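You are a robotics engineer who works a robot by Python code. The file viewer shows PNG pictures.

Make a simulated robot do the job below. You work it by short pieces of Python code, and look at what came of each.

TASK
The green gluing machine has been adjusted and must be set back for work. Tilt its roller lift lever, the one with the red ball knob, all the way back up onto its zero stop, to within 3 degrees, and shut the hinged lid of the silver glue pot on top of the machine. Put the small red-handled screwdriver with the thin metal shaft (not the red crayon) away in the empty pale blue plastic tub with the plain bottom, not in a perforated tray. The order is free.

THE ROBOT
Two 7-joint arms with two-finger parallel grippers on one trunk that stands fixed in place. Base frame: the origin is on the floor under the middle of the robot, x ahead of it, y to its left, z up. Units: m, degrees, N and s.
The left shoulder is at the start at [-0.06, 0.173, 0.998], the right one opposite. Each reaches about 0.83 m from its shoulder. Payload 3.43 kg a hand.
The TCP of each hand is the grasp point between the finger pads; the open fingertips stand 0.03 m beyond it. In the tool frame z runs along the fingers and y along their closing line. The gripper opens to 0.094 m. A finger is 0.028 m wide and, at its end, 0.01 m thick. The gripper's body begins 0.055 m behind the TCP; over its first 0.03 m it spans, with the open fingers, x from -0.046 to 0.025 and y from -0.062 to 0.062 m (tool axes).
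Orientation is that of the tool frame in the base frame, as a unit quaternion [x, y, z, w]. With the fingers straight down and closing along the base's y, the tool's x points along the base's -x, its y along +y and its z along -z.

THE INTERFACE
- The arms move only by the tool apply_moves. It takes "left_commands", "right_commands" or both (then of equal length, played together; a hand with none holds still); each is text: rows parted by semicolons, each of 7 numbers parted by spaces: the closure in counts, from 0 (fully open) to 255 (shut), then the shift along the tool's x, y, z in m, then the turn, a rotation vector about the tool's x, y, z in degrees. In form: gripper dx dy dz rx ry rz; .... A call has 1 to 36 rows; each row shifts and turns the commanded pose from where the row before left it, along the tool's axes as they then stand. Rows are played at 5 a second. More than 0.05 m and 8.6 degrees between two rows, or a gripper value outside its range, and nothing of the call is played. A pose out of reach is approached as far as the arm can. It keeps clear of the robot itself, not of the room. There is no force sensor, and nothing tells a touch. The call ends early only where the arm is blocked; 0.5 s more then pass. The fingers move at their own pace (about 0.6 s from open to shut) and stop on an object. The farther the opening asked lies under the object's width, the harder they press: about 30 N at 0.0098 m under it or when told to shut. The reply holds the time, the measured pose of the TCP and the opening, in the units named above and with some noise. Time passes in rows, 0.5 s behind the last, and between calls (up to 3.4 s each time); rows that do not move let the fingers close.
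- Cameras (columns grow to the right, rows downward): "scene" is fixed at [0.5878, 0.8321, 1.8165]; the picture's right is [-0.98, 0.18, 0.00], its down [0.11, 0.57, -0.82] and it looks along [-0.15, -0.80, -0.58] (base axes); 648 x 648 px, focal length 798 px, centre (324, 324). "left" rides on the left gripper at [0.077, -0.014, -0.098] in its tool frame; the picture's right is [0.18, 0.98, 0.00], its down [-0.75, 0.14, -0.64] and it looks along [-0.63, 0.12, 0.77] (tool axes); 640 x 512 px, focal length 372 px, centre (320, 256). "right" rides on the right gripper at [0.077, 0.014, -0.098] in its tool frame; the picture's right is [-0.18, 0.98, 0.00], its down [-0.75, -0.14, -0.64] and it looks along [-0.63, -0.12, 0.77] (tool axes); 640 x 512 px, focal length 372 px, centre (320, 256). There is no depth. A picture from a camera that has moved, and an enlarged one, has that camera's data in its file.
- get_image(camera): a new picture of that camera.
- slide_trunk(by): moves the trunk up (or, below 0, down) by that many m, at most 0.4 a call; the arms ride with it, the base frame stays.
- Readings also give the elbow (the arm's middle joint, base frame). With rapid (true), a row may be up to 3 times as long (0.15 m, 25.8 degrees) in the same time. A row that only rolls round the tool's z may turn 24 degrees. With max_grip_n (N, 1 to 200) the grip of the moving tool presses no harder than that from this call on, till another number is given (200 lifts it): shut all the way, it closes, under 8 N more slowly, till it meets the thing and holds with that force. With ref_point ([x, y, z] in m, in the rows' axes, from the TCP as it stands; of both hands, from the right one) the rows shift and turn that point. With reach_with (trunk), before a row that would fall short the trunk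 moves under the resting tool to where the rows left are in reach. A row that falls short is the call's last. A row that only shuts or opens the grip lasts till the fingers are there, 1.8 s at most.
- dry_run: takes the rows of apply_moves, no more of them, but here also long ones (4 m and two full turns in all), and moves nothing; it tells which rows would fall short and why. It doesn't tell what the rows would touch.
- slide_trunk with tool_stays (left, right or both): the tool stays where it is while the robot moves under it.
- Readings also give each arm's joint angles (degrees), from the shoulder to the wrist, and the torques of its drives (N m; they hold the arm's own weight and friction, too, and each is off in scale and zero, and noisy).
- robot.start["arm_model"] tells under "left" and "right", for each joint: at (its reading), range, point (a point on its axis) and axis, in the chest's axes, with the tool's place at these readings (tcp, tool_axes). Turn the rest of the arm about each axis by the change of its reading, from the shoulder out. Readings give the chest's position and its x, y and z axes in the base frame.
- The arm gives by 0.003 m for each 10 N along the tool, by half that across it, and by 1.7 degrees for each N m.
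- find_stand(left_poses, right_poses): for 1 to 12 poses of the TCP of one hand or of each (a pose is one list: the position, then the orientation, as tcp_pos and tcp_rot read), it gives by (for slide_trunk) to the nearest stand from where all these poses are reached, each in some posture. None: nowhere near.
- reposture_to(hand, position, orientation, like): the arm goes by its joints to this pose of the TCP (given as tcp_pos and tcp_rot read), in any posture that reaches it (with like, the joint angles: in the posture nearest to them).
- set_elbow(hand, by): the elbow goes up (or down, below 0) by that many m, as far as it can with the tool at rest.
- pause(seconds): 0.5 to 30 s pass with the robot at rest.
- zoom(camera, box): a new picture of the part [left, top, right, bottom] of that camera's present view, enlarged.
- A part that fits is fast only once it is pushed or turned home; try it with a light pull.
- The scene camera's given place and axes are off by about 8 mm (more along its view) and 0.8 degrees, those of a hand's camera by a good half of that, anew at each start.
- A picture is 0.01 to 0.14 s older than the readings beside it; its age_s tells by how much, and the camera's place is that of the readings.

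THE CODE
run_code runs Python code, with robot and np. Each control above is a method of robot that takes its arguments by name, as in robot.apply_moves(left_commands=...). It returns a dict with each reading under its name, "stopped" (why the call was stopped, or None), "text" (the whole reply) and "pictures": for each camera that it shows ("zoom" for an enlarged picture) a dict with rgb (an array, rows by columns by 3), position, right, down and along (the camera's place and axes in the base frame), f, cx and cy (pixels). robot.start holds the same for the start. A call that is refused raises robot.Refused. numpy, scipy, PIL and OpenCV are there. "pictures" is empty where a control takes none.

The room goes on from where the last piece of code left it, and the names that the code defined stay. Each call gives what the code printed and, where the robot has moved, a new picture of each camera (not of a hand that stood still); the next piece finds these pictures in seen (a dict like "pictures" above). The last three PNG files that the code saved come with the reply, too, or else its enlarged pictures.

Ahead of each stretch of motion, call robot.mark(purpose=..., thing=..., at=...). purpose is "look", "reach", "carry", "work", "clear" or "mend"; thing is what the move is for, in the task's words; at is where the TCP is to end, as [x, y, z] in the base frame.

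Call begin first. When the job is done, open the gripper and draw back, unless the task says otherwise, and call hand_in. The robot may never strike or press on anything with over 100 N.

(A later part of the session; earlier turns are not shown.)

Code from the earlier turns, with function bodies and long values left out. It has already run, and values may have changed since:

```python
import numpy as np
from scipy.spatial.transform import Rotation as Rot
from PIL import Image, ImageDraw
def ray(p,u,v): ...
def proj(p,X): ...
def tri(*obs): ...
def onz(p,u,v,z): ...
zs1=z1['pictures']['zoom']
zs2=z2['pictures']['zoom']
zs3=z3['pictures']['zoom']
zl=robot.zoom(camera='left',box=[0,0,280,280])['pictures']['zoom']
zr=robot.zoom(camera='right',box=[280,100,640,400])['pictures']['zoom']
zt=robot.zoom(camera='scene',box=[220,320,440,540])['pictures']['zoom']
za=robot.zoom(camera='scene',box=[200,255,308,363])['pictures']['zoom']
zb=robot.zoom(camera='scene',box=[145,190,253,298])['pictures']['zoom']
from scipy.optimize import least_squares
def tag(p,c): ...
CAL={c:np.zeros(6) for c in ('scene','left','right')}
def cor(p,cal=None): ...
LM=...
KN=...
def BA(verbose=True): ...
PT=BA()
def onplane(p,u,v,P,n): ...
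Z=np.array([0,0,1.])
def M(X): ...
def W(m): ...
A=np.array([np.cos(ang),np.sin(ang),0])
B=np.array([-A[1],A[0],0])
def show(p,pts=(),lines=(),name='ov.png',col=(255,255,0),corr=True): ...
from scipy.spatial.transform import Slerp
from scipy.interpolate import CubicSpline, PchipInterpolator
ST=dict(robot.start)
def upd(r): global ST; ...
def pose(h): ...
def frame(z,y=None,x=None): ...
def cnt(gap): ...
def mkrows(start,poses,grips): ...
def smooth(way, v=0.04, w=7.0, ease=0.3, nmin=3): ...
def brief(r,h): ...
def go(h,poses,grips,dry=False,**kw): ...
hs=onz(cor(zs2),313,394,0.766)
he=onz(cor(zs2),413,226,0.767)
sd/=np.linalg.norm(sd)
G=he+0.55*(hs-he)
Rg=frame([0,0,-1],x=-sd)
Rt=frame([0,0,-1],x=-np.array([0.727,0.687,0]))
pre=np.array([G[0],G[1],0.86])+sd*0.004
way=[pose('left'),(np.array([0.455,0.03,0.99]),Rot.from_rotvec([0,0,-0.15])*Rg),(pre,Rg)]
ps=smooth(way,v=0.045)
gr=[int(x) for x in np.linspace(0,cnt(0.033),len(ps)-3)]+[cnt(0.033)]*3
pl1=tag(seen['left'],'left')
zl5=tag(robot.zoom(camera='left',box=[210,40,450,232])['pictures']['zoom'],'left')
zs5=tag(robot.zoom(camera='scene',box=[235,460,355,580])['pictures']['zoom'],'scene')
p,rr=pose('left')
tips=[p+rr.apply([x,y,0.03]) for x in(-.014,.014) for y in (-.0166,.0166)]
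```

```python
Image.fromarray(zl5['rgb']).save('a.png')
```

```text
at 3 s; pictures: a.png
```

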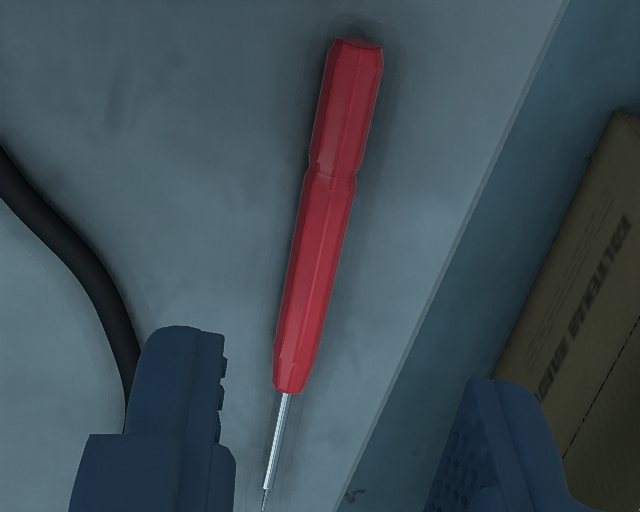

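```python
LM['hend'].append((zl5,359,44));LM['groove'].append((zl5,333,177));LM['tip'].append((pl1,308.3,230.5))
LM['hs']=[(zs2,313,394),(zl5,290,383)]
KN+=[(zs5,tips[0],251,353,0.0012),(zs5,tips[2],296,290,0.0012),(zs5,tips[1],358,398,0.0012),(zl5,tips[2],224,333,0.0008),(zl5,tips[3],470,376,0.0008)]
PT=BA()
print('table',onz(cor(zl5),359,44,0.766),onz(cor(zl5),290,383,0.766))
w=np.linalg.norm(onz(cor(zl5),303,200,0.766)-onz(cor(zl5),355,207,0.766));print('width',w)
```

```text
scene [-0.0053  0.0025 -0.0039] [-0.2907  0.2517  0.3275]
left [-0.0061 -0.0035  0.0053] [-0.3223  0.3279 -0.0573]
right [ 0.0042  0.0025 -0.0046] [-0.0958  0.0576  0.7673]
hend [ 0.4571 -0.0265  0.766 ] [0.0004, 0.0005, 0.0]
groove [ 0.4691 -0.0092  0.7678] [0.0007, 0.0007, 0.0011]
tip [0.5169 0.0533 0.7637] [0.0005, 0.0003, 0.0003]
cable [ 0.6193 -0.1957  0.7995] [0.0006, 0.0006]
grey [ 0.6332 -0.1299  0.7601] [0.0, 0.0]
shc [ 0.08   -0.5228  0.6442] [0.0006, 0.0006]
purple [ 0.4517 -0.4624  0.7618] [0.0006, 0.0006]
base2 [ 0.4686 -0.4058  0.7706] [0.0023, 0.0023]
fA [ 0.0281 -0.6409  0.7463] [0.0003, 0.0003]
fB [ 0.2185 -0.8503  0.7442] [0.0003, 0.0003]
fW [ 0.2308 -0.9037  0.7424] [0.0004, 0.0004]
box [ 0.2674 -0.9024  0.6438] [0.0008, 0.0008]
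hs [0.4964 0.0268 0.7636] [0.0003, 0.0003]
cost 12.80755322563834
table [ 0.4571 -0.0265  0.766 ] [0.4957 0.0256 0.766 ]
width 0.009694212959277426
at 3 s; pictures: none, as the robot has not moved
```

```python
G=PT['hend']+0.56*(PT['hs']-PT['hend']);print(G)
sd=(PT['tip']-PT['hend']);sd[2]=0;sd/=np.linalg.norm(sd)
Rg=frame([0,0,-1],x=-sd)
gp=np.array([G[0],G[1],0.792])
ps=smooth([pose('left'),(gp,Rg)],v=0.022,ease=0.35)
r=go('left',ps+[ps[-1]]*2,[cnt(0.033)]*(len(ps)+1)+[255],max_grip_n=20)
```

```text
[0.4791 0.0034 0.7647]
stopped None t 6.1
  tcp_pos [0.4768, 0.0037, 0.7939]
  tcp_rot [-0.449, 0.894, -0.002, -0.001]
  finger_gap 0.0084
  joint angles [-23.0, 57.9, -7.2, 64.0, -18.2, 58.1, 80.7]
  joint torques [-7.11, -15.12, 1.22, -5.27, -0.05, -0.01, 0.16]
  elbow [0.2304, 0.1184, 1.1253]
  chest [-0.0896, 0.0005, 1.0024]
at 6 s; pictures: scene, left
```

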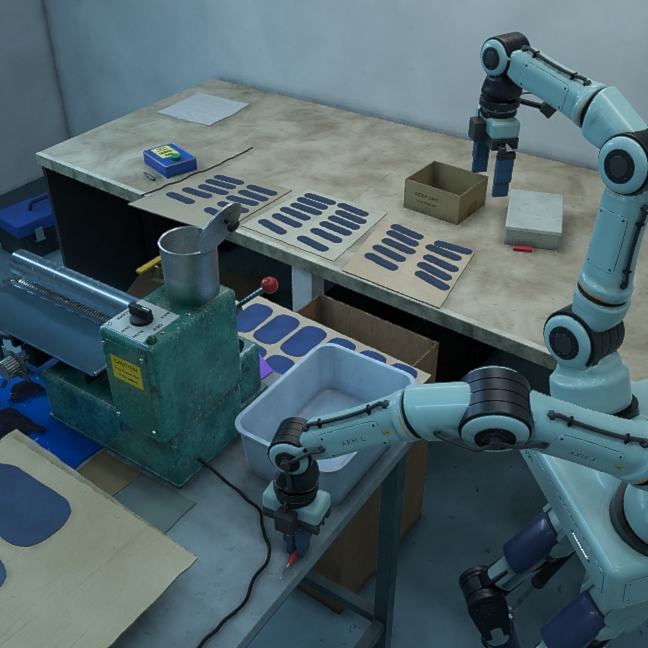

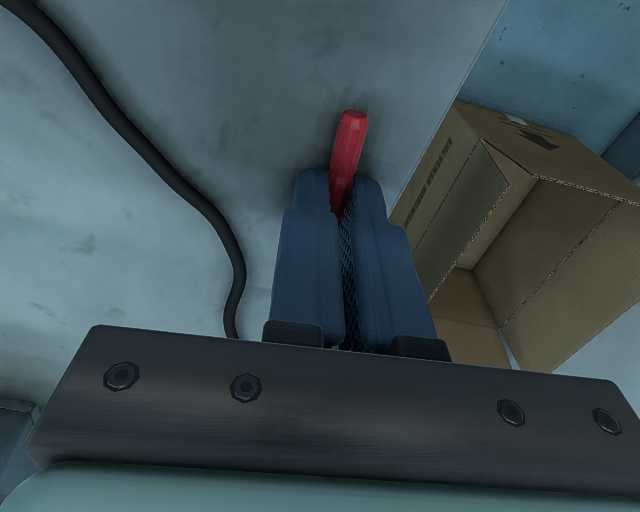

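```python
zl6=tag(robot.zoom(camera='left',box=[270,100,430,228])['pictures']['zoom'],'left')
zs6=tag(robot.zoom(camera='scene',box=[245,495,353,603])['pictures']['zoom'],'scene')
p,rr=pose('left')
print(proj(cor(zl6),np.array([p+rr.apply([.014,y,0.03]) for y in(-.0042,.0042)])),proj(cor(zl6),PT['hend']))
print(rr.inv().apply(onz(cor(zl6),341,52,0.7655)-p))
```

```text
[[245.2152 289.4459]
 [337.1368 305.1534]] [329.6579  57.15  ]
[ 0.0363 -0.0012  0.0285]
at 6 s; pictures: 028_zoom.png, 029_zoom.png
```

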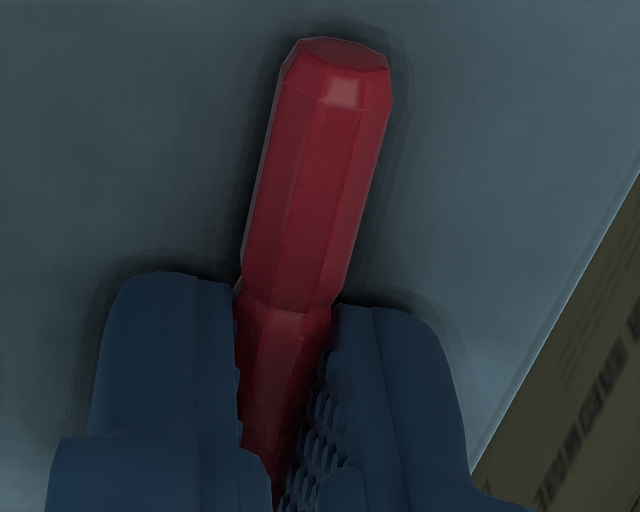

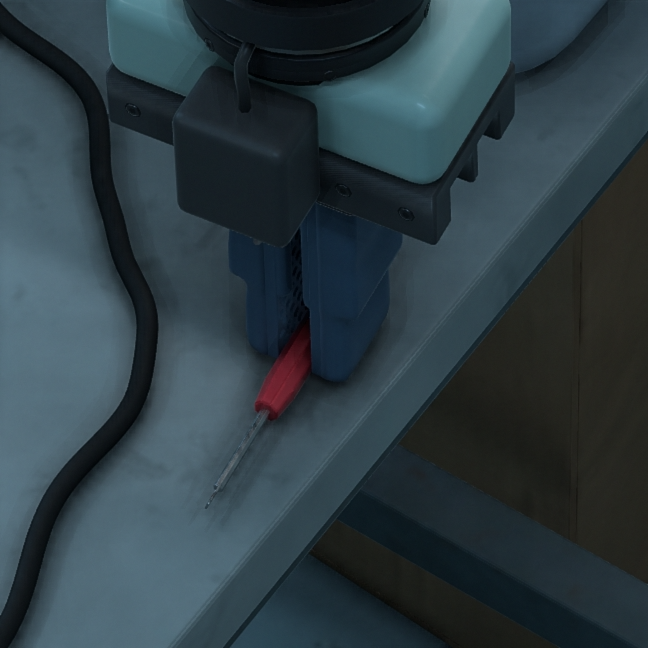

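```python
U=np.array([0.7133,0.7009,0]);V=np.array([-U[1],U[0],0])
for z in (0.865,0.87):
    print(z)
    for n,pic,pts in [('sc',zt,[(65,333),(280,443),(355,437),(566,207),(556,158),(340,71),(285,76),(55,283)]),('l',zl,[(18,0),(177,167),(186,228),(50,354)]),('r',zr,[(385,117),(558,247),(272,182),(190,262),(192,298),(248,325)])]:
        print(n,[(round(onz(cor(pic),u,v,z)@U,3),round(onz(cor(pic),u,v,z)@V,3)) for u,v in pts])
print('floor',[(round(onz(cor(zt),u,v,0.764)@U,3),round(onz(cor(zt),u,v,0.764)@V,3)) for u,v in [(320,212),(160,365),(480,275),(320,550),(95,445)]])
```

```text
0.865
sc [(np.float64(0.262), np.float64(-0.506)), (np.float64(0.263), np.float64(-0.353)), (np.float64(0.236), np.float64(-0.321)), (np.float64(-0.002), np.float64(-0.321)), (np.float64(-0.041), np.float64(-0.35)), (np.float64(-0.039), np.float64(-0.515)), (np.float64(-0.014), np.float64(-0.542)), (np.float64(0.232), np.float64(-0.539))]
l [(np.float64(0.141), np.float64(-0.315)), (np.float64(0.238), np.float64(-0.319)), (np.float64(0.263), np.float64(-0.346)), (np.float64(0.266), np.float64(-0.506))]
r [(np.float64(-0.002), np.float64(-0.321)), (np.float64(0.227), np.float64(-0.318)), (np.float64(-0.032), np.float64(-0.411)), (np.float64(-0.033), np.float64(-0.513)), (np.float64(-0.003), np.float64(-0.546)), (np.float64(0.066), np.float64(-0.543))]
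0.87
sc [(np.float64(0.266), np.float64(-0.503)), (np.float64(0.267), np.float64(-0.35)), (np.float64(0.24), np.float64(-0.318)), (np.float64(0.003), np.float64(-0.318)), (np.float64(-0.035), np.float64(-0.347)), (np.float64(-0.034), np.float64(-0.511)), (np.float64(-0.009), np.float64(-0.538)), (np.float64(0.236), np.float64(-0.535))]
l [(np.float64(0.143), np.float64(-0.312)), (np.float64(0.238), np.float64(-0.316)), (np.float64(0.264), np.float64(-0.343)), (np.float64(0.266), np.float64(-0.501))]
r [(np.float64(-0.006), np.float64(-0.321)), (np.float64(0.221), np.float64(-0.317)), (np.float64(-0.035), np.float64(-0.409)), (np.float64(-0.036), np.float64(-0.511)), (np.float64(-0.007), np.float64(-0.543)), (np.float64(0.061), np.float64(-0.54))]
floor [(np.float64(-0.01), np.float64(-0.511)), (np.float64(0.171), np.float64(-0.511)), (np.float64(-0.016), np.float64(-0.387)), (np.float64(0.24), np.float64(-0.341)), (np.float64(0.249), np.float64(-0.502))]
at 6 s; pictures: none, as the robot has not moved
```

```python
drop=0.145*U-0.42*V+[0,0,0.80];print(drop)
Rt=frame([0,0,-1],x=-U)
robot.mark(purpose='carry',thing='small red-handled screwdriver',at=[float(x) for x in drop])
p,rr=pose('left')
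ps=smooth([(p,rr),(p+[0,0,0.075],rr)],v=0.025,ease=0.35)
r=go('left',ps,255)
zl7=tag(robot.zoom(camera='left',box=[270,100,430,228])['pictures']['zoom'],'left')
```

```text
[ 0.3978 -0.198   0.8   ]
stopped None t 7.5
  tcp_pos [0.4791, 0.0048, 0.8669]
  tcp_rot [-0.449, 0.894, -0.002, -0.001]
  finger_gap 0.0084
  joint angles [-25.4, 52.0, -7.1, 61.5, -17.3, 66.7, 79.8]
  joint torques [-6.88, -14.11, 1.33, -6.18, -0.01, 0.15, 0.09]
  elbow [0.219, 0.125, 1.1579]
  chest [-0.0896, 0.0005, 1.0024]
at 8 s; pictures: scene, left, 031_zoom.png
```

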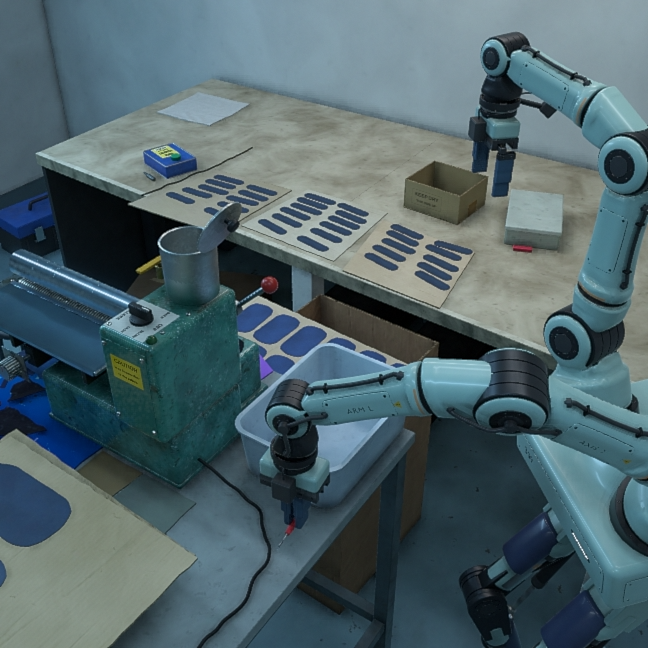

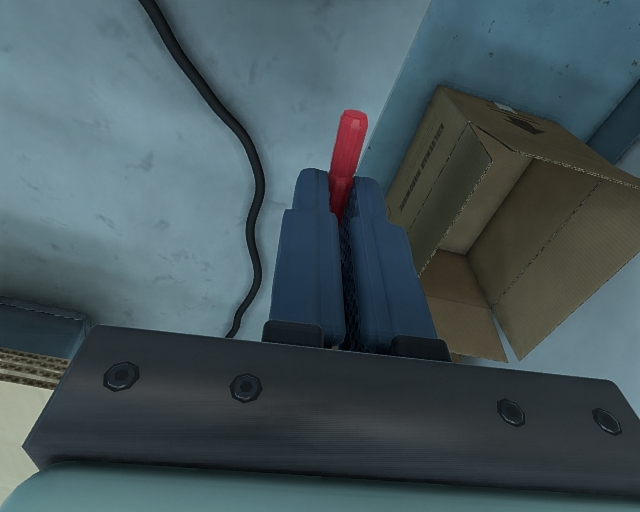

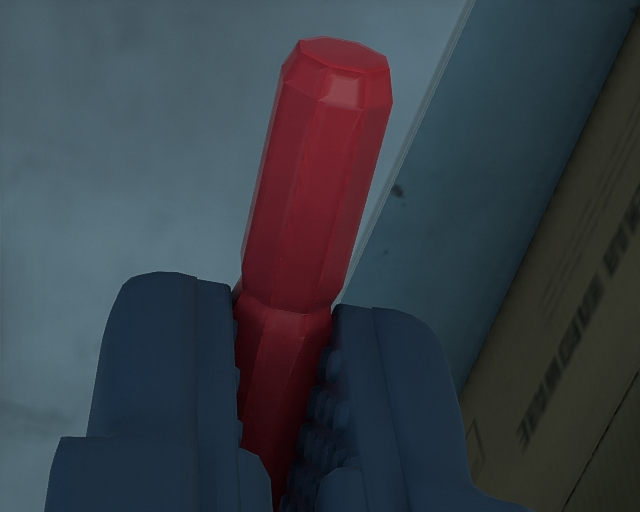

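```python
p,rr=pose('left')
way=[(p,rr),(0.325*U-0.34*V+[0,0,0.925],rr),(0.24*U-0.39*V+[0,0,0.94],Rt),(0.155*U-0.418*V+[0,0,0.91],Rt),(drop,Rt)]
ps=smooth(way,v=0.035)
for q,_ in ps: print(round(q@U,3),round(q@V,3),round(q[2],3))
d=go('left',ps,255,dry=True)
if 'every row' in d['text']: r=go('left',ps,255)
```

```text
0.345 -0.332 0.87
0.343 -0.333 0.881
0.339 -0.334 0.897
0.33 -0.338 0.919
0.306 -0.351 0.932
0.278 -0.368 0.937
0.25 -0.385 0.94
0.22 -0.398 0.938
0.189 -0.409 0.931
0.16 -0.417 0.917
0.15 -0.419 0.886
0.147 -0.42 0.855
0.146 -0.42 0.831
0.145 -0.42 0.814
0.145 -0.42 0.803
0.145 -0.42 0.8
16 rows: every row is in reach
stopped None t 11.1
  tcp_pos [0.3983, -0.2005, 0.8006]
  tcp_rot [-0.377, 0.926, 0.003, -0.001]
  finger_gap 0.0084
  joint angles [-41.1, 71.8, -3.1, 49.9, -19.6, 66.6, 92.1]
  joint torques [-7.03, -15.76, 1.09, -5.57, -0.02, -0.02, 0.14]
  elbow [0.1968, 0.0022, 1.0959]
  chest [-0.088, -0.0002, 1.0033]
at 11 s; pictures: scene, left
```

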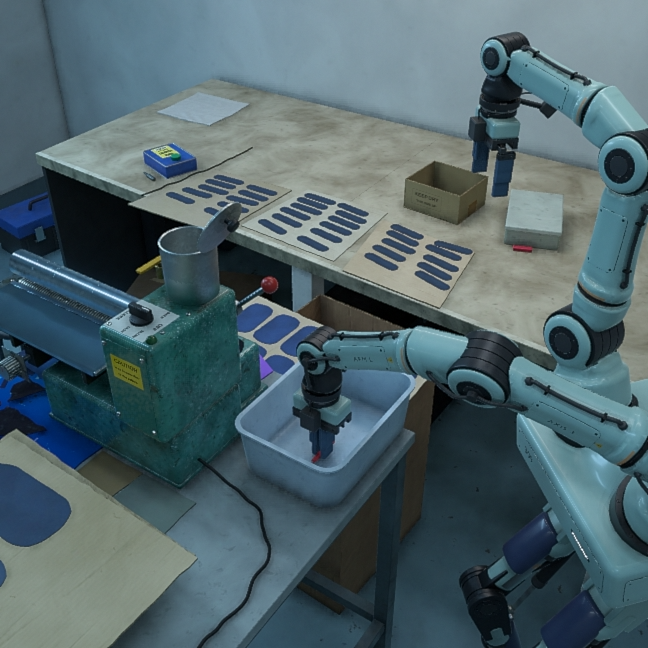

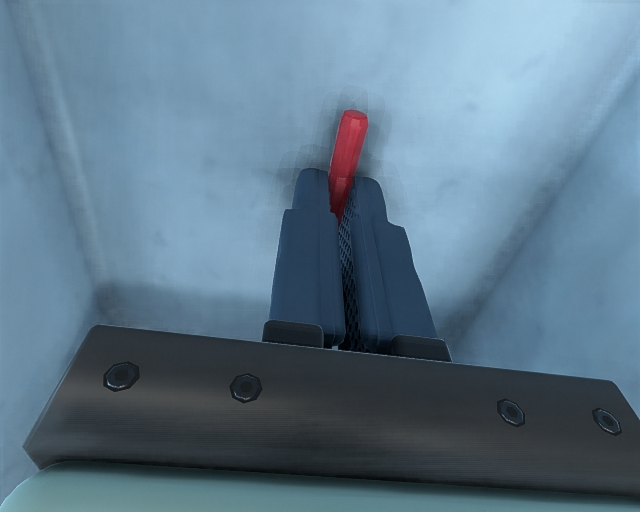

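```python
p,rr=pose('left')
low=p+[0,0,-0.003]
r=go('left',[(low,rr),(low,rr),(low,rr)],[255,255,cnt(0.04)])
rest=np.array([0.30,0.15,1.10])
robot.mark(purpose='clear',thing='small red-handled screwdriver',at=[float(x) for x in rest])
p,rr=pose('left')
ps=smooth([(p,rr),(p+[-0.003,0.005,0.12],rr),(np.array([0.365,-0.09,1.02]),rr),(rest,Rot.from_rotvec([0,0,-0.35])*rr)],v=0.045,ease=0.25)
gr=[cnt(0.04)]*6+[int(x) for x in np.linspace(cnt(0.04),0,len(ps)-6)]
r=go('left',ps,gr)
zt2=tag(robot.zoom(camera='scene',box=[220,320,440,540])['pictures']['zoom'],'scene')
```

```text
stopped None t 12.0
  tcp_pos [0.3971, -0.1992, 0.7971]
  tcp_rot [-0.377, 0.926, 0.003, -0.001]
  finger_gap 0.0401
  joint angles [-41.0, 72.0, -3.1, 50.0, -19.6, 66.2, 92.1]
  joint torques [-7.1, -15.55, 1.22, -5.93, -0.04, 0.06, 0.14]
  elbow [0.1972, 0.004, 1.0937]
  chest [-0.0882, -0.0002, 1.0033]
stopped None t 15.7
  tcp_pos [0.3002, 0.1518, 1.1019]
  tcp_rot [-0.209, 0.978, 0.002, 0.0]
  finger_gap 0.094
  joint angles [-31.7, 1.3, -7.0, 94.2, -21.8, 85.5, 49.3]
  joint torques [-3.11, -5.0, 2.05, -5.59, -0.12, 0.02, 0.11]
  elbow [0.0226, 0.2694, 1.2984]
  chest [-0.0882, -0.0001, 1.0033]
at 16 s; pictures: scene, left, 038_zoom.png
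```

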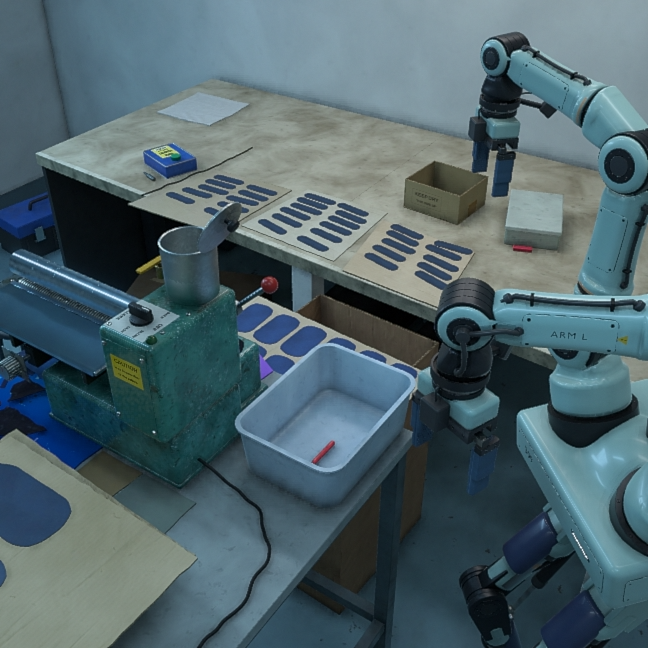

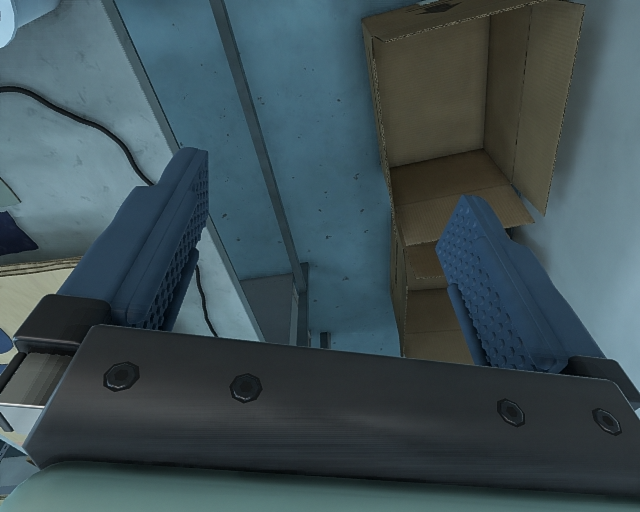

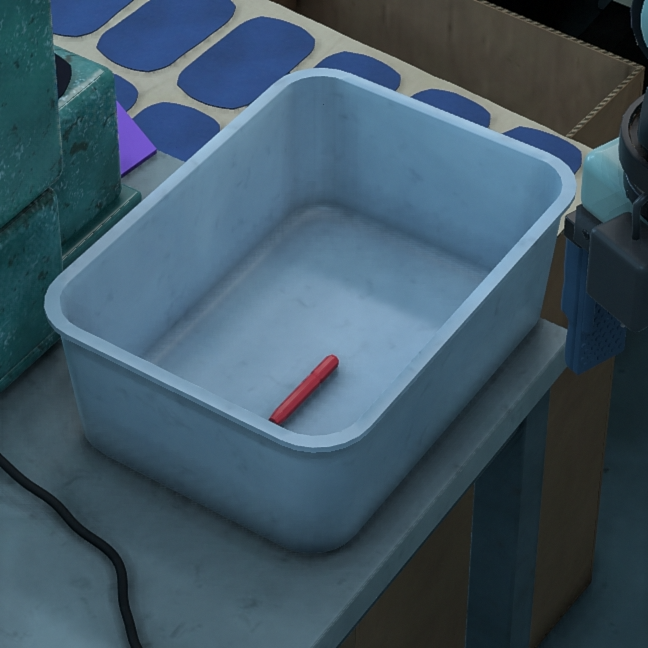

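```python
zT=0.760
c0=onz(cor(zs3),353,567,zT);c2=onz(cor(zs3),96,424,zT);print(c0,np.degrees(np.arctan2(*(c2-c0)[[1,0]])))
def circ(c,n,r,k=120):
    n=np.array(n,float)/np.linalg.norm(n);e1=np.cross(n,[0.3,0.2,1]);e1/=np.linalg.norm(e1);e2=np.cross(n,e1)
    t=np.linspace(0,2*np.pi,k+1)[:,None];return np.array(c)+r*(np.cos(t)*e1+np.sin(t)*e2)
def dcurve(pic,C,pts):
    uv=proj(cor(pic),C);a=uv[:-1];b=uv[1:];out=[]
    for q in np.array(pts,float):
        t=np.clip(((q-a)*(b-a)).sum(1)/(((b-a)**2).sum(1)+1e-12),0,1);out.append(np.min(np.linalg.norm(a+t[:,None]*(b-a)-q,axis=1)))
    return np.array(out)
rim_s=[(80,318),(90,285),(125,252),(180,229),(250,218),(300,218),(350,227),(90,346),(125,372),(190,387),(250,390),(300,383)]
bot_s=[(135,430),(165,445),(215,453),(265,448),(305,430),(324,405)]
for zb_ in (1.065,):
    s=least_squares(lambda x:np.concatenate([dcurve(zb,circ([x[0],x[1],x[2]],Z,x[3]),rim_s),dcurve(zs1,circ([x[0],x[1],zb_],Z,x[3]),bot_s)]),[0.6,-0.33,1.19,0.047])
    print(s.x,M(s.x[:3]),s.fun.round(1))
pot=s.x
lid_s=[(319,350),(322,315),(340,265),(375,212),(420,160),(470,113),(515,84),(555,77),(577,95),(581,120),(570,165),(490,278),(440,330),(395,362),(350,378),(330,372)]
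def lidm(x):
    h=np.array([np.cos(x[0]),np.sin(x[0]),0]) # from pot centre to hinge
    H=pot[:3]+h*x[2]+Z*x[4]
    d=-h*np.cos(x[1])+Z*np.sin(x[1]);n=h*np.sin(x[1])+Z*np.cos(x[1])
    return H,H+d*x[2]+n*0.002,n,x[3]
def f(x):
    H,c,n,r=lidm(x);return np.concatenate([dcurve(zb,circ(c,n,r),lid_s),[(x[4]-0.002)*500]])
s=least_squares(f,[np.radians(135),np.radians(110),0.05,0.048,0.002]);print(np.degrees(s.x[:2]),s.x[2:],s.fun.round(1))
H,c,n,r_=lidm(s.x);print(H,c,n)
show(zb,[H,c,c+n*0.022],[circ(c,n,r_),circ(pot[:3],Z,pot[3])])
```

```text
[ 0.6593 -0.1697  0.76  ] -44.86174439880318
[ 0.5962 -0.3329  1.164   0.0476] [0.1606 0.0694 1.164 ] [1.8 0.6 1.9 1.8 0.2 0.2 1.6 0.1 1.2 0.7 0.7 0.3 1.4 1.6 1.2 1.  1.5 0.9]
[134.2251 114.2823] [ 0.0523  0.0491 -0.0007] [ 1.1  0.6  1.6  0.1  1.2  0.2  1.3  0.5  1.4  0.8  2.5  2.6  0.3  0.4
  1.3  0.  -1.3]
[ 0.5597 -0.2954  1.1633] [ 0.5435 -0.2787  1.2102] [-0.6358  0.6532 -0.4112]
at 16 s; pictures: ov.png
```

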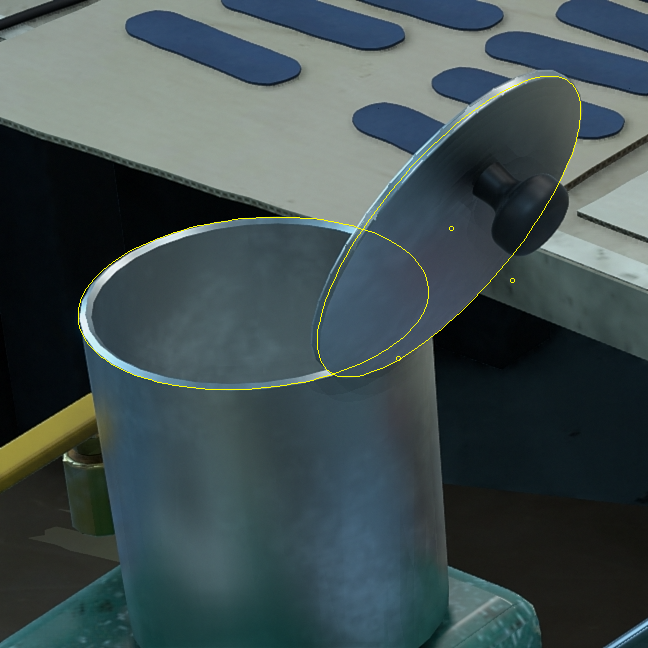

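```python
AM=robot.start['arm_model']
def fk(h,q,chest=None,full=False):
    m=AM[h];Rc=np.eye(3);t=np.zeros(3);pts=[]
    for i in range(7):
        ax=np.array(m['axis'][i]);ax=ax/np.linalg.norm(ax);p=np.array(m['point'][i])
        pts.append(Rc@p+t)
        Ri=Rot.from_rotvec(ax*np.radians(q[i]-m['at'][i])).as_matrix()
        t=Rc@(p-Ri@p)+t;Rc=Rc@Ri
    P=Rc@np.array(m['tcp'])+t;Rt_=Rc@np.array(m['tool_axes']).T
    cp=np.array(ST['chest position']) if chest is None else chest;ca=np.array(ST['chest axes']).T
    if full: return [cp+ca@x for x in pts]+[cp+ca@P]
    return cp+ca@P,Rot.from_matrix(ca@Rt_)
print(fk('left',ST['left_joint angles'])[0],ST['left_tcp_pos'],fk('right',ST['right_joint angles'])[0],ST['right_tcp_pos'])
print(ST['chest axes'],ST['trunk travel left (down, up)'])
def ik(h,P,Rr,q0):
    rg=np.array(AM[h]['range']);q0=np.array(q0,float)
    def f(q):
        p,r=fk(h,q);return np.concatenate([(p-P)*1000,np.degrees((r*Rr.inv()).as_rotvec())*3,(q-q0)*0.02])
    s=least_squares(f,np.clip(q0,rg[:,0]+.01,rg[:,1]-.01),bounds=(rg[:,0],rg[:,1]));return s.x,np.linalg.norm(s.fun[:6])
def Rm(th,zdir): # th: camera side, degrees from up towards -B
    return frame(zdir,x=Z*np.cos(np.radians(th))-B*np.sin(np.radians(th)))
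ball=np.array([0.467,-0.29,1.088])
zdir=np.array([0.83,0.53,-0.15])
look=np.array([0.31,-0.41,1.13])
q=ST['right_joint angles']
ps=smooth([pose('right'),(look,Rm(80,zdir))])
for P,Rr in ps: q,e=ik('right',P,Rr,q)
print(q.round(),e,fk('right',q,full=True)[4])
for n,P,th in [('ball',ball-0.015*zdir,65),('up',W([0.23,0.022,1.12]),15),('knob',W([0.18,-0.035,1.22]),114),('mid',W([0.18,0.04,1.24]),57),('shut',W([0.18,0.095,1.185]),0)]:
    q,e=ik('right',P,Rm(th,zdir*[1,1,0]),q);print(n,P,q.round(),round(e,2),fk('right',q,full=True)[4])
go('right',ps,0,dry=True)
```

```text
[0.3012 0.1517 1.1023] [0.3002, 0.1518, 1.1019] [ 0.0403 -0.4273  1.2009] [0.0394, -0.4266, 1.2]
[[0.9892, 0.0, -0.1465], [0.0, 1.0, -0.0001], [0.1465, 0.0001, 0.9892]] [-0.275, 0.06]
[ 58.  -4.   1. 106.  79.  84. -25.] 0.00011352292582893228 [ 0.0456 -0.3785  1.2724]
ball [ 0.4546 -0.2979  1.0903] [ 41.   9.  14. 108.  99.  61. -24.] 0.01 [ 0.1367 -0.3653  1.2246]
up [ 0.5137 -0.3492  1.12  ] [38. 18. 12. 85. 89. 59. 42.] 0.02 [ 0.1751 -0.3943  1.2159]
knob [ 0.5081 -0.2736  1.22  ] [ 32.   7.  18.  87.  86.  47. -47.] 0.03 [ 0.1459 -0.3423  1.2777]
mid [ 0.5616 -0.3261  1.24  ] [26. 20. 10. 60. 74. 52. 28.] 0.03 [ 0.1983 -0.3701  1.2557]
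shut [ 0.6009 -0.3647  1.185 ] [26. 34.  6. 44. 74. 57. 86.] 0.03 [ 0.2441 -0.3916  1.1974]
21 rows: every row is in reach
at 16 s; pictures: scene
```

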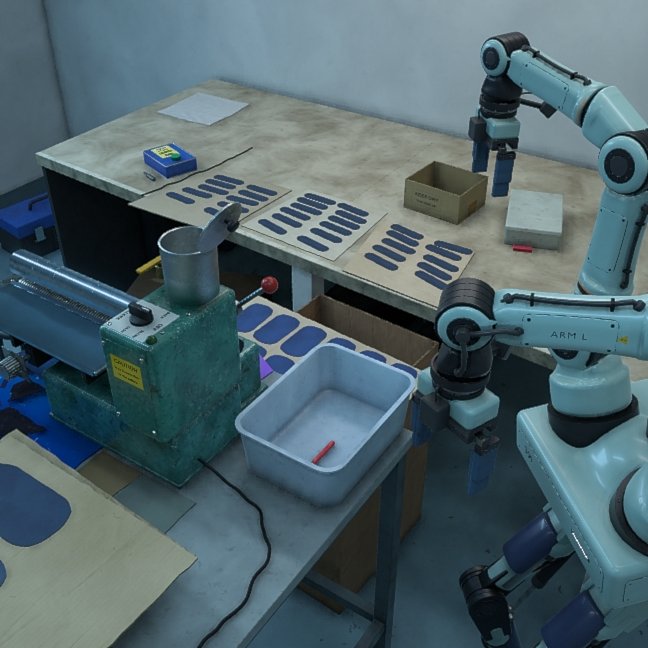

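```python
def handcam(h,P,Rr):
    s=1 if h=='left' else -1
    return dict(position=P+Rr.apply([0.077,-0.014*s,-0.098]),right=Rr.apply([0.184*s,0.983,0]),down=Rr.apply([-0.754,0.141*s,-0.641]),along=Rr.apply([-0.630,0.117*s,0.768]),f=372.4,cx=320,cy=256,cam=h)
pts=dict(ball=ball,ball2=[0.456,-0.39,1.02],hub=W([0.21,0.025,1.01]),up=W([0.215,0.022,1.12]),knob=W([0.16,-0.035,1.22]),lidtop=W([0.16,-0.023,1.255]),hinge=H,potfar=pot[:3]+B*0.048)
for look,th,zd_ in [([0.31,-0.41,1.13],80,[0.83,0.53,-0.15]),([0.32,-0.385,1.12],75,[0.83,0.53,-0.05]),([0.33,-0.37,1.11],70,[0.83,0.53,0.0])]:
    c=handcam('right',np.array(look),Rm(th,zd_))
    print(look,{k:tuple(proj(c,v).round().astype(int).tolist()) for k,v in pts.items()})
```

```text
[0.31, -0.41, 1.13] {'ball': (298, 63), 'ball2': (240, 216), 'hub': (257, 159), 'up': (366, 131), 'knob': (477, -11), 'lidtop': (528, -11), 'hinge': (412, 76), 'potfar': (427, 160)}
[0.32, -0.385, 1.12] {'ball': (291, 104), 'ball2': (253, 265), 'hub': (258, 200), 'up': (367, 158), 'knob': (459, 3), 'lidtop': (510, -4), 'hinge': (403, 96), 'potfar': (428, 174)}
[0.33, -0.37, 1.11] {'ball': (298, 124), 'ball2': (275, 293), 'hub': (272, 223), 'up': (380, 169), 'knob': (460, 0), 'lidtop': (513, -14), 'hinge': (410, 101), 'potfar': (443, 177)}
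at 16 s; pictures: none, as the robot has not moved
```

```python
look=np.array([0.325,-0.385,1.125]);Rl=Rm(78,[0.77,0.63,-0.05])
c=handcam('right',look,Rl);print({k:tuple(proj(c,v).round().astype(int).tolist()) for k,v in pts.items()})
ps=smooth([pose('right'),(look,Rl)],v=0.045,w=8.0,ease=0.25)
d=go('right',ps,0,dry=True)
if 'every row' in d['text']:
    robot.mark(purpose='reach',thing='roller lift lever with the red ball knob',at=[0.455,-0.30,1.09])
    r=go('right',ps,[int(x) for x in np.linspace(0,cnt(0.07),len(ps))])
```

```text
{'ball': (293, 130), 'ball2': (242, 285), 'hub': (255, 223), 'up': (365, 189), 'knob': (460, 51), 'lidtop': (509, 48), 'hinge': (404, 133), 'potfar': (426, 212)}
18 rows: every row is in reach
stopped None t 20.0
  tcp_pos [0.3239, -0.3855, 1.1241]
  tcp_rot [0.376, 0.618, 0.651, 0.229]
  finger_gap 0.0703
  joint angles [52.6, 0.4, 0.2, 105.7, 81.2, 88.5, -25.0]
  joint torques [-0.98, -12.46, 1.33, -6.67, 1.04, 0.68, 0.05]
  elbow [0.0045, -0.3073, 1.2837]
  chest [-0.0882, -0.0002, 1.0033]
at 20 s; pictures: scene, right
```

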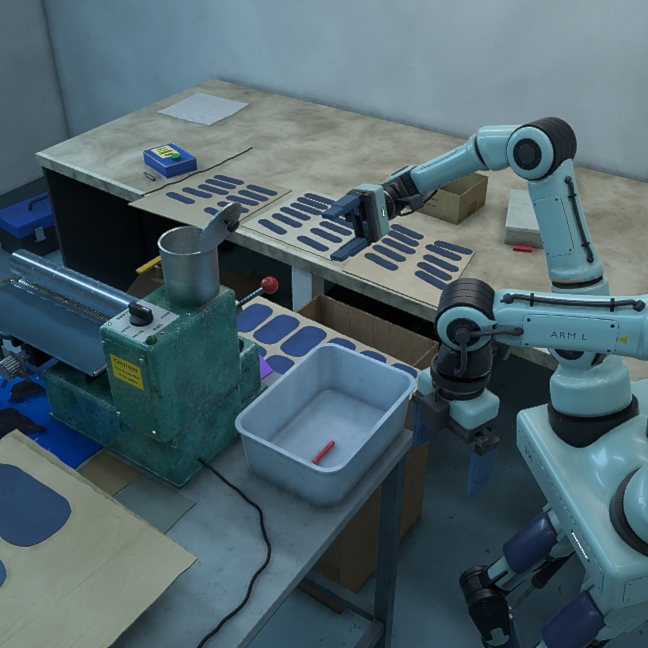

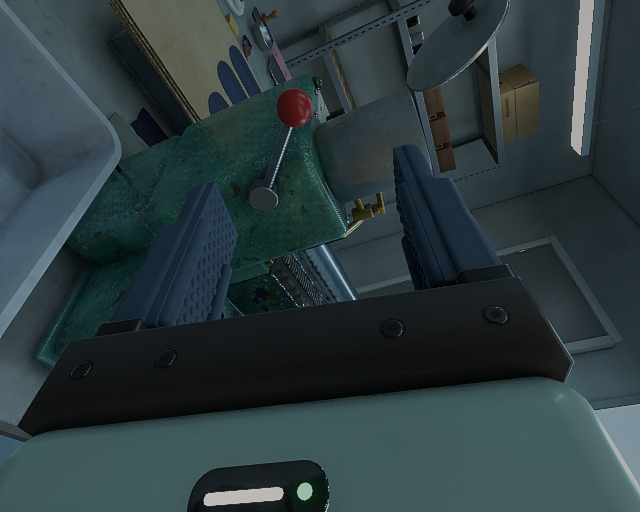

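```python
pr1=tag(seen['right'],'right');ps2=tag(seen['scene'],'scene')
zr4=tag(robot.zoom(camera='right',box=[190,70,400,238])['pictures']['zoom'],'right')
zr5=tag(robot.zoom(camera='right',box=[340,0,560,176])['pictures']['zoom'],'right')
zs7=tag(robot.zoom(camera='scene',box=[305,165,425,285])['pictures']['zoom'],'scene')
```

```text
at 20 s; pictures: 045_zoom.png, 046_zoom.png, 047_zoom.png
```

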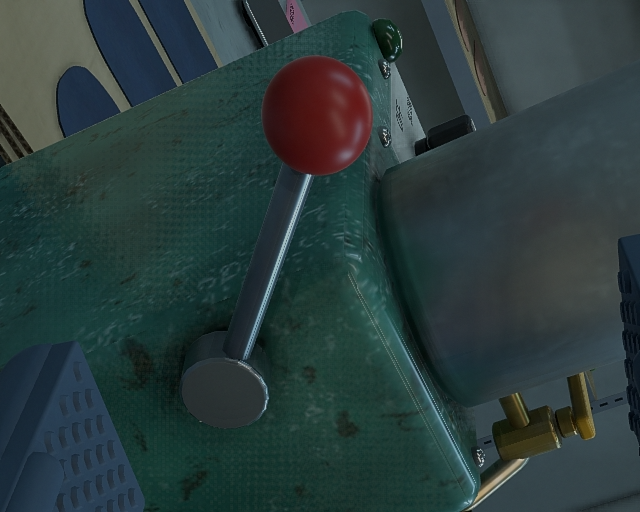

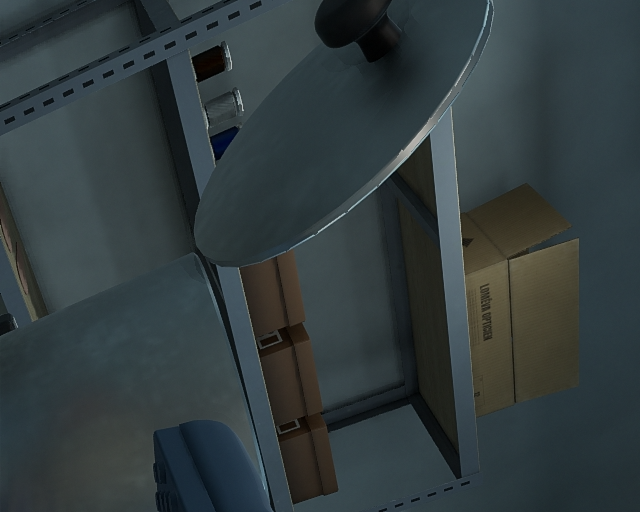

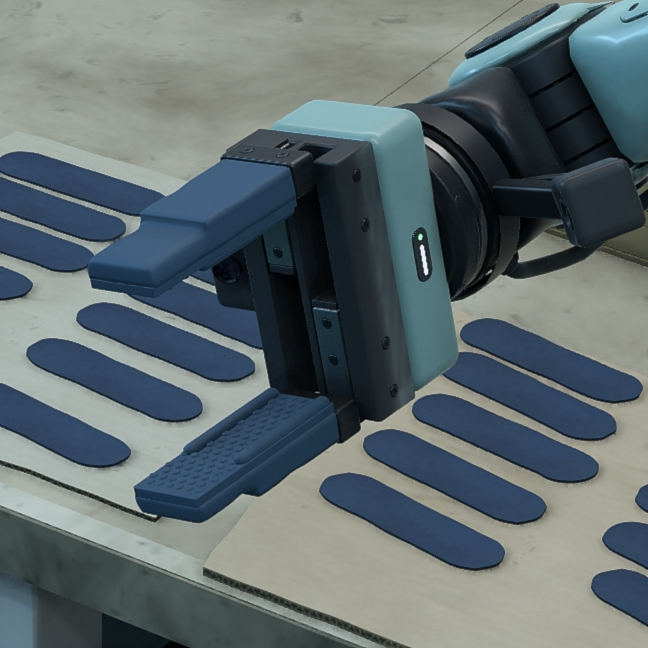

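```python
p,rr=pose('right');g=ST['right_finger_gap']/2
tp=[p+rr.apply([x,y,0.03]) for x in(-.014,.014) for y in (-g,g)]
print(proj(cor(zs7),np.array(tp)))
def redc(pic,box=None):
    import cv2
    im=pic['rgb'].astype(int);m=((im[...,0]>im[...,1]*1.35+5)&(im[...,0]>im[...,2]*1.25+5)).astype(np.uint8)
    m=cv2.morphologyEx(m,cv2.MORPH_OPEN,np.ones((5,5),np.uint8))
    cs,_=cv2.findContours(m,cv2.RETR_EXTERNAL,cv2.CHAIN_APPROX_NONE);c=max(cs,key=cv2.contourArea)
    hull=cv2.convexHull(c);(x,y),(a_,b_),an=cv2.fitEllipse(hull);return x+.5,y+.5,a_,b_
b1=redc(zr4);b2=redc(za);print(b1,b2)
LM['ball']=[(zr4,*b1[:2]),(za,*b2[:2])]
LM['screw1']=[(zr4,385,137),(zs1,211,483)]
LM['screw2']=[(zr4,384,69),(zs1,117,549)]
KN+=[(zs7,tp[0],134,488,0.0012),(zs7,tp[2],197,501,0.0012),(zs7,tp[1],90,289,0.0012),(zs7,tp[3],156,298,0.0012)]
PT=BA()
ball=PT['ball'];print('ball',M(ball),'dia',b2[2]/za['f']*((ball-za['position'])@za['along']))
X,e=tri((cor(zr4),237,354),(cor(za),229,304));print('rod entry',X,M(X),e)
X,e=tri((cor(zr5),381,47),(cor(zb),487,180));print('knob base',X,M(X),e)
print(M(PT['screw1']),M(PT['screw2']))
```

```text
[[131.6182 482.2762]
 [ 90.8932 288.2305]
 [195.849  494.5828]
 [156.2105 298.3391]]
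(317.6864929199219, 115.6569595336914, 108.90776062011719, 118.70956420898438) (416.7081298828125, 177.92822265625, 98.3991470336914, 99.63927459716797)
scene [-0.0045  0.003  -0.0047] [-0.2539  0.2127  0.3429]
left [-0.0061 -0.0035  0.0052] [-0.3435  0.305  -0.0666]
right [ 0.0046  0.0025 -0.0046] [-0.1032 -0.0697  0.6945]
hend [ 0.4571 -0.0266  0.7664] [0.0004, 0.0005, 0.0001]
groove [ 0.4692 -0.0093  0.7681] [0.0006, 0.0006, 0.001]
tip [0.517  0.0532 0.764 ] [0.0006, 0.0003, 0.0004]
cable [ 0.6196 -0.196   0.7996] [0.0005, 0.0005]
grey [ 0.6335 -0.1302  0.7602] [0.0, 0.0]
shc [ 0.0799 -0.5243  0.6438] [0.0005, 0.0005]
purple [ 0.4519 -0.4637  0.7615] [0.0005, 0.0005]
base2 [ 0.4687 -0.407   0.7701] [0.0024, 0.0024]
fA [ 0.0279 -0.6423  0.7462] [0.0004, 0.0004]
fB [ 0.2186 -0.8523  0.7441] [0.0003, 0.0003]
fW [ 0.231  -0.906   0.7423] [0.0003, 0.0003]
box [ 0.2677 -0.9049  0.6435] [0.0009, 0.0009]
hs [0.4965 0.0267 0.7638] [0.0004, 0.0004]
ball [ 0.4709 -0.2773  1.0973] [0.0002, 0.0002]
screw1 [ 0.608  -0.2349  1.0853] [0.0003, 0.0003]
screw2 [ 0.6504 -0.1926  1.0847] [0.0001, 0.0001]
cost 14.798641185201443
ball [ 0.2088 -0.0589  1.0973] dia 0.027200086127476278
rod entry [ 0.5233 -0.3122  1.0387] [0.1969 0.0028 1.0387] [0.0004, 0.0004]
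knob base [ 0.5354 -0.2381  1.2444] [ 0.1356 -0.0404  1.2444] [0.0009, 0.0009]
[0.0824 0.0091 1.0853] [0.0226 0.0097 1.0847]
at 20 s; pictures: none, as the robot has not moved
```

```python
zr6=tag(robot.zoom(camera='right',box=[215,150,325,238])['pictures']['zoom'],'right')
zs8=tag(robot.zoom(camera='scene',box=[222,270,286,334])['pictures']['zoom'],'scene')
def plane(pic,a,b):
    o,d1=ray(cor(pic),*a);_,d2=ray(cor(pic),*b);n=np.cross(d1,d2);return o,n/np.linalg.norm(n)
o1,n1=plane(zr4,(317.7,115.7),(237,354));o2,n2=plane(za,(416.7,178),(229,304))
dr=np.cross(n1,n2);dr/=np.linalg.norm(dr);dr*=np.sign(dr[2]);print('rod dir',dr@A,dr@B,dr[2],'planes angle',np.degrees(np.arccos(abs(n1@n2))))
sv=PT['screw1']-PT['screw2'];print(np.degrees(np.arctan2(sv[1],sv[0])))
```

```text
rod dir 0.07141275107197793 -0.7211149458374703 0.6891251365856234 planes angle 3.511886271893169
-135.0878073907239
at 20 s; pictures: 048_zoom.png, 049_zoom.png
```

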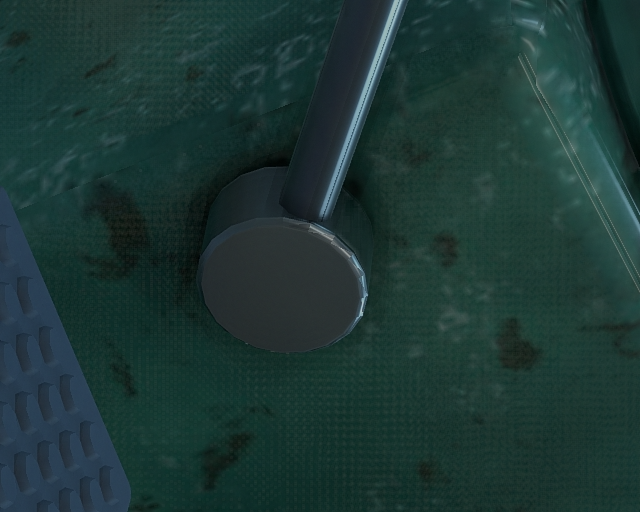

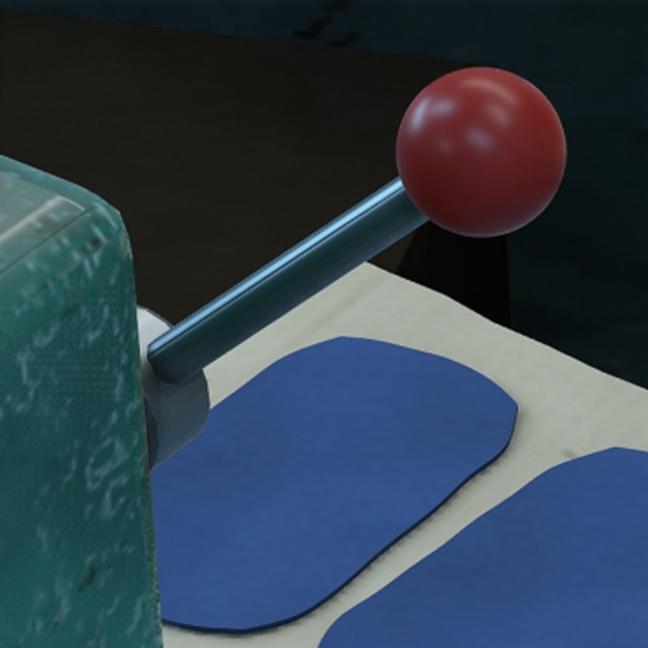

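```python
ang=np.radians(-134.9)
A=np.array([np.cos(ang),np.sin(ang),0]);B=np.array([-A[1],A[0],0])
hub_r=[(198,275),(203,252),(225,229),(250,219),(277,216),(335,235),(357,258),(368,290),(363,316),(343,339),(318,350),(290,353),(262,349),(228,332),(205,303)]
hub_s=[(140,306),(158,314),(172,326),(203,370),(209,392),(208,412),(203,427)]
s=least_squares(lambda x:np.concatenate([dcurve(zr6,circ(x[:3],A,x[3]),hub_r),dcurve(zs8,circ(x[:3],A,x[3]),hub_s)]),[*W([0.205,0.012,1.03]),0.013],x_scale=0.01)
hubf=s.x;print('hub face',M(hubf[:3]),hubf[3],s.fun.round(1))
X,e=tri((cor(zr6),307,208),(cor(zs8),166,362));print('rod entry',M(X),e)
print('ball',M(ball))
v=M(ball)-M(hubf[:3]);print('radius',np.hypot(v[1],v[2]),'angle from up',np.degrees(np.arctan2(-v[1],v[2])))
# pot
def silh(pic,c,r,z0,z1):
    o=cor(pic)['position'];d=(o-c)[:2];D=np.linalg.norm(d);a0=np.arctan2(d[1],d[0]);da=np.arccos(r/D)
    return [np.array([[c[0]+r*np.cos(a),c[1]+r*np.sin(a),z] for z in(z0,z1)]) for a in (a0-da,a0+da)]
def dsil(pic,c,r,pts):
    return np.min([dcurve(pic,l,pts) for l in silh(pic,c,r,1.0,1.25)],0)
def fpot(x):
    return np.concatenate([dcurve(zb,circ(x[:3],Z,x[3]),rim_s),dsil(zr4,x[:3],x[3],[(400,163),(480,128),(639,58),(500,398),(600,371)]),dsil(zr5,x[:3],x[3],[(100,291),(190,253)]),dcurve(zr5,circ(x[:3],Z,x[3]),[(197,255),(215,295),(238,370)])])
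s=least_squares(fpot,[0.596,-0.31,1.18,0.047],x_scale=0.01);pot=s.x;print('pot',pot,M(pot[:3]),s.fun.round(1))
lid_r=[(195,235),(200,200),(222,155),(260,102),(300,60),(488,8),(480,45),(450,100),(400,160),(340,212),(285,248),(235,265),(207,258)]
def flid(x):
    n=np.array([np.cos(x[3])*np.cos(x[4]),np.sin(x[3])*np.cos(x[4]),np.sin(x[4])])
    C=circ(x[:3],n,x[5]);return np.concatenate([dcurve(zb,C,lid_s),dcurve(zr5,C,lid_r)])
s=least_squares(flid,[0.545,-0.255,1.228,np.radians(135),np.radians(-24),0.048],x_scale=0.01);lid=s.x
print('lid',lid[:3],M(lid[:3]),np.degrees(lid[3:5]),lid[5],s.fun.round(1))
```

```text
hub face [0.2021 0.0129 1.0304] 0.01380008007967591 [1.7 0.3 0.1 0.3 0.2 0.3 0.3 0.  0.7 1.2 0.8 0.3 0.3 0.4 2.2 2.7 0.9 1.1
 0.8 1.5 1.3 2.5]
rod entry [0.1969 0.0038 1.0389] [0.0005, 0.0005]
ball [ 0.2092 -0.0574  1.0973]
radius 0.09714956373964272 angle from up 46.424457270013924
pot [ 0.5971 -0.2967  1.1849  0.0454] [0.1338 0.0456 1.1849] [1.9 0.5 2.4 2.7 1.6 1.6 1.  0.2 1.7 0.3 2.2 2.3 4.5 2.5 2.  5.3 0.7 0.2
 1.2 0.2 0.8 0.9]
lid [ 0.5453 -0.247   1.2275] [ 0.1352 -0.0262  1.2275] [134.8949 -24.5862] 0.047987439785128226 [1.8 0.4 3.4 2.3 1.1 2.2 2.9 0.7 0.1 2.1 3.8 1.9 0.4 0.8 1.6 3.1 0.4 1.6
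 2.5 3.8 3.8 7.  3.  0.2 1.6 1.3 2.2 1.8 1. ]
at 20 s; pictures: none, as the robot has not moved
```

```python
q_=cor(zr4);dz=(ball-q_['position'])@q_['along'];print('ball dia by hand cam',b1[2]/q_['f']*dz)
hub=hubf[:3].copy();th0=46.4
def rotA(deg,about,P,Rr):
    # positive: lever goes up (from -B towards Z)
    k=np.cross(-B,Z);Q=Rot.from_rotvec(k*np.radians(deg));return about+Q.apply(P-about),Q*Rr
Rgr=Rm(th0+8,-A);Pgr=ball+A*0.013
print(M(pose('right')[0]),M(Pgr),M(rotA(46.4,hub,Pgr,Rgr)[0]))
ps=smooth([pose('right'),(Pgr+A*0.06,Rgr),(Pgr,Rgr)],v=0.03,w=7,ease=0.35)
arc=[rotA(d,hub,Pgr,Rgr) for d in range(5,61,5)]
d=go('right',ps+arc,100,dry=True)
if 'every row' in d['text']:
    robot.mark(purpose='reach',thing='roller lift lever with the red ball knob',at=[float(x) for x in Pgr])
    r=go('right',ps,[int(x) for x in np.linspace(cnt(0.07),cnt(0.048),len(ps))])
```

```text
ball dia by hand cam 0.026821968012782936
[ 0.3896 -0.0852  1.1241] [ 0.2222 -0.0574  1.0973] [0.2222 0.0129 1.1275]
21 rows: every row is in reach
stopped None t 22.2
  tcp_pos [0.464, -0.2877, 1.0997]
  tcp_rot [0.457, 0.541, 0.704, 0.06]
  finger_gap 0.0484
  joint angles [40.5, 14.7, 15.4, 95.5, 84.6, 67.7, -2.6]
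  joint torques [-3.05, -14.38, 3.28, -7.06, 0.8, 0.62, 0.05]
  elbow [0.0687, -0.3421, 1.241]
  chest [-0.0892, 0.0003, 1.0016]
at 22 s; pictures: scene, right
```

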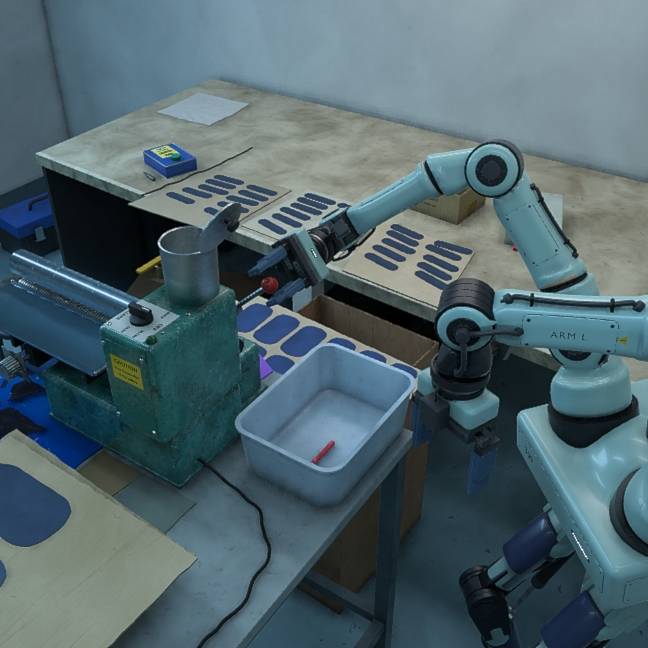

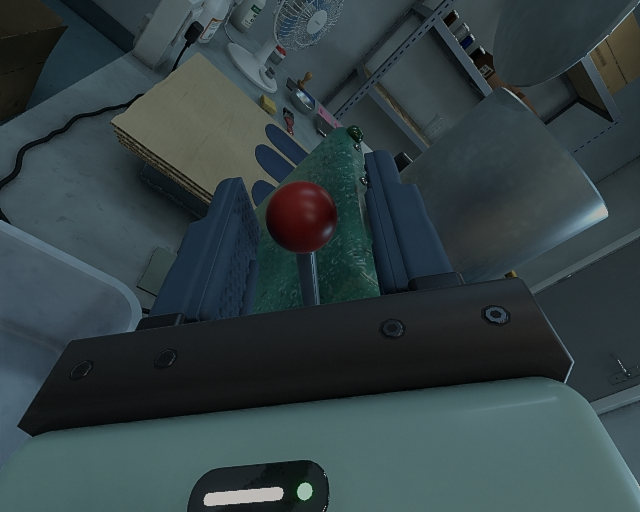

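```python
pr2=tag(seen['right'],'right')
zr7=tag(robot.zoom(camera='right',box=[200,130,420,306])['pictures']['zoom'],'right')
zs9=tag(robot.zoom(camera='scene',box=[230,225,338,333])['pictures']['zoom'],'scene')
b3=redc(zr7);print(b3,proj(cor(zr7),ball))
X,e=tri((cor(zr7),*b3[:2]),(cor(za),*b2[:2]),(cor(zr4),*b1[:2]));p,rr=pose('right')
print(X,e,'in tool',rr.inv().apply(X-p),'target err',rr.inv().apply(Pgr-p),np.degrees((rr.inv()*Rgr).as_rotvec()))
```

```text
(297.9482727050781, 251.7769012451172, 198.3421630859375, 210.6335906982422) [299.0882 271.6032]
[ 0.4712 -0.2761  1.0979] [0.0012, 0.0003, 0.0013] in tool [ 0.0015 -0.0033  0.0133] target err [ 0.0006 -0.0033 -0.0008] [-0.015   0.2074  0.2824]
at 22 s; pictures: 053_zoom.png, 054_zoom.png
```

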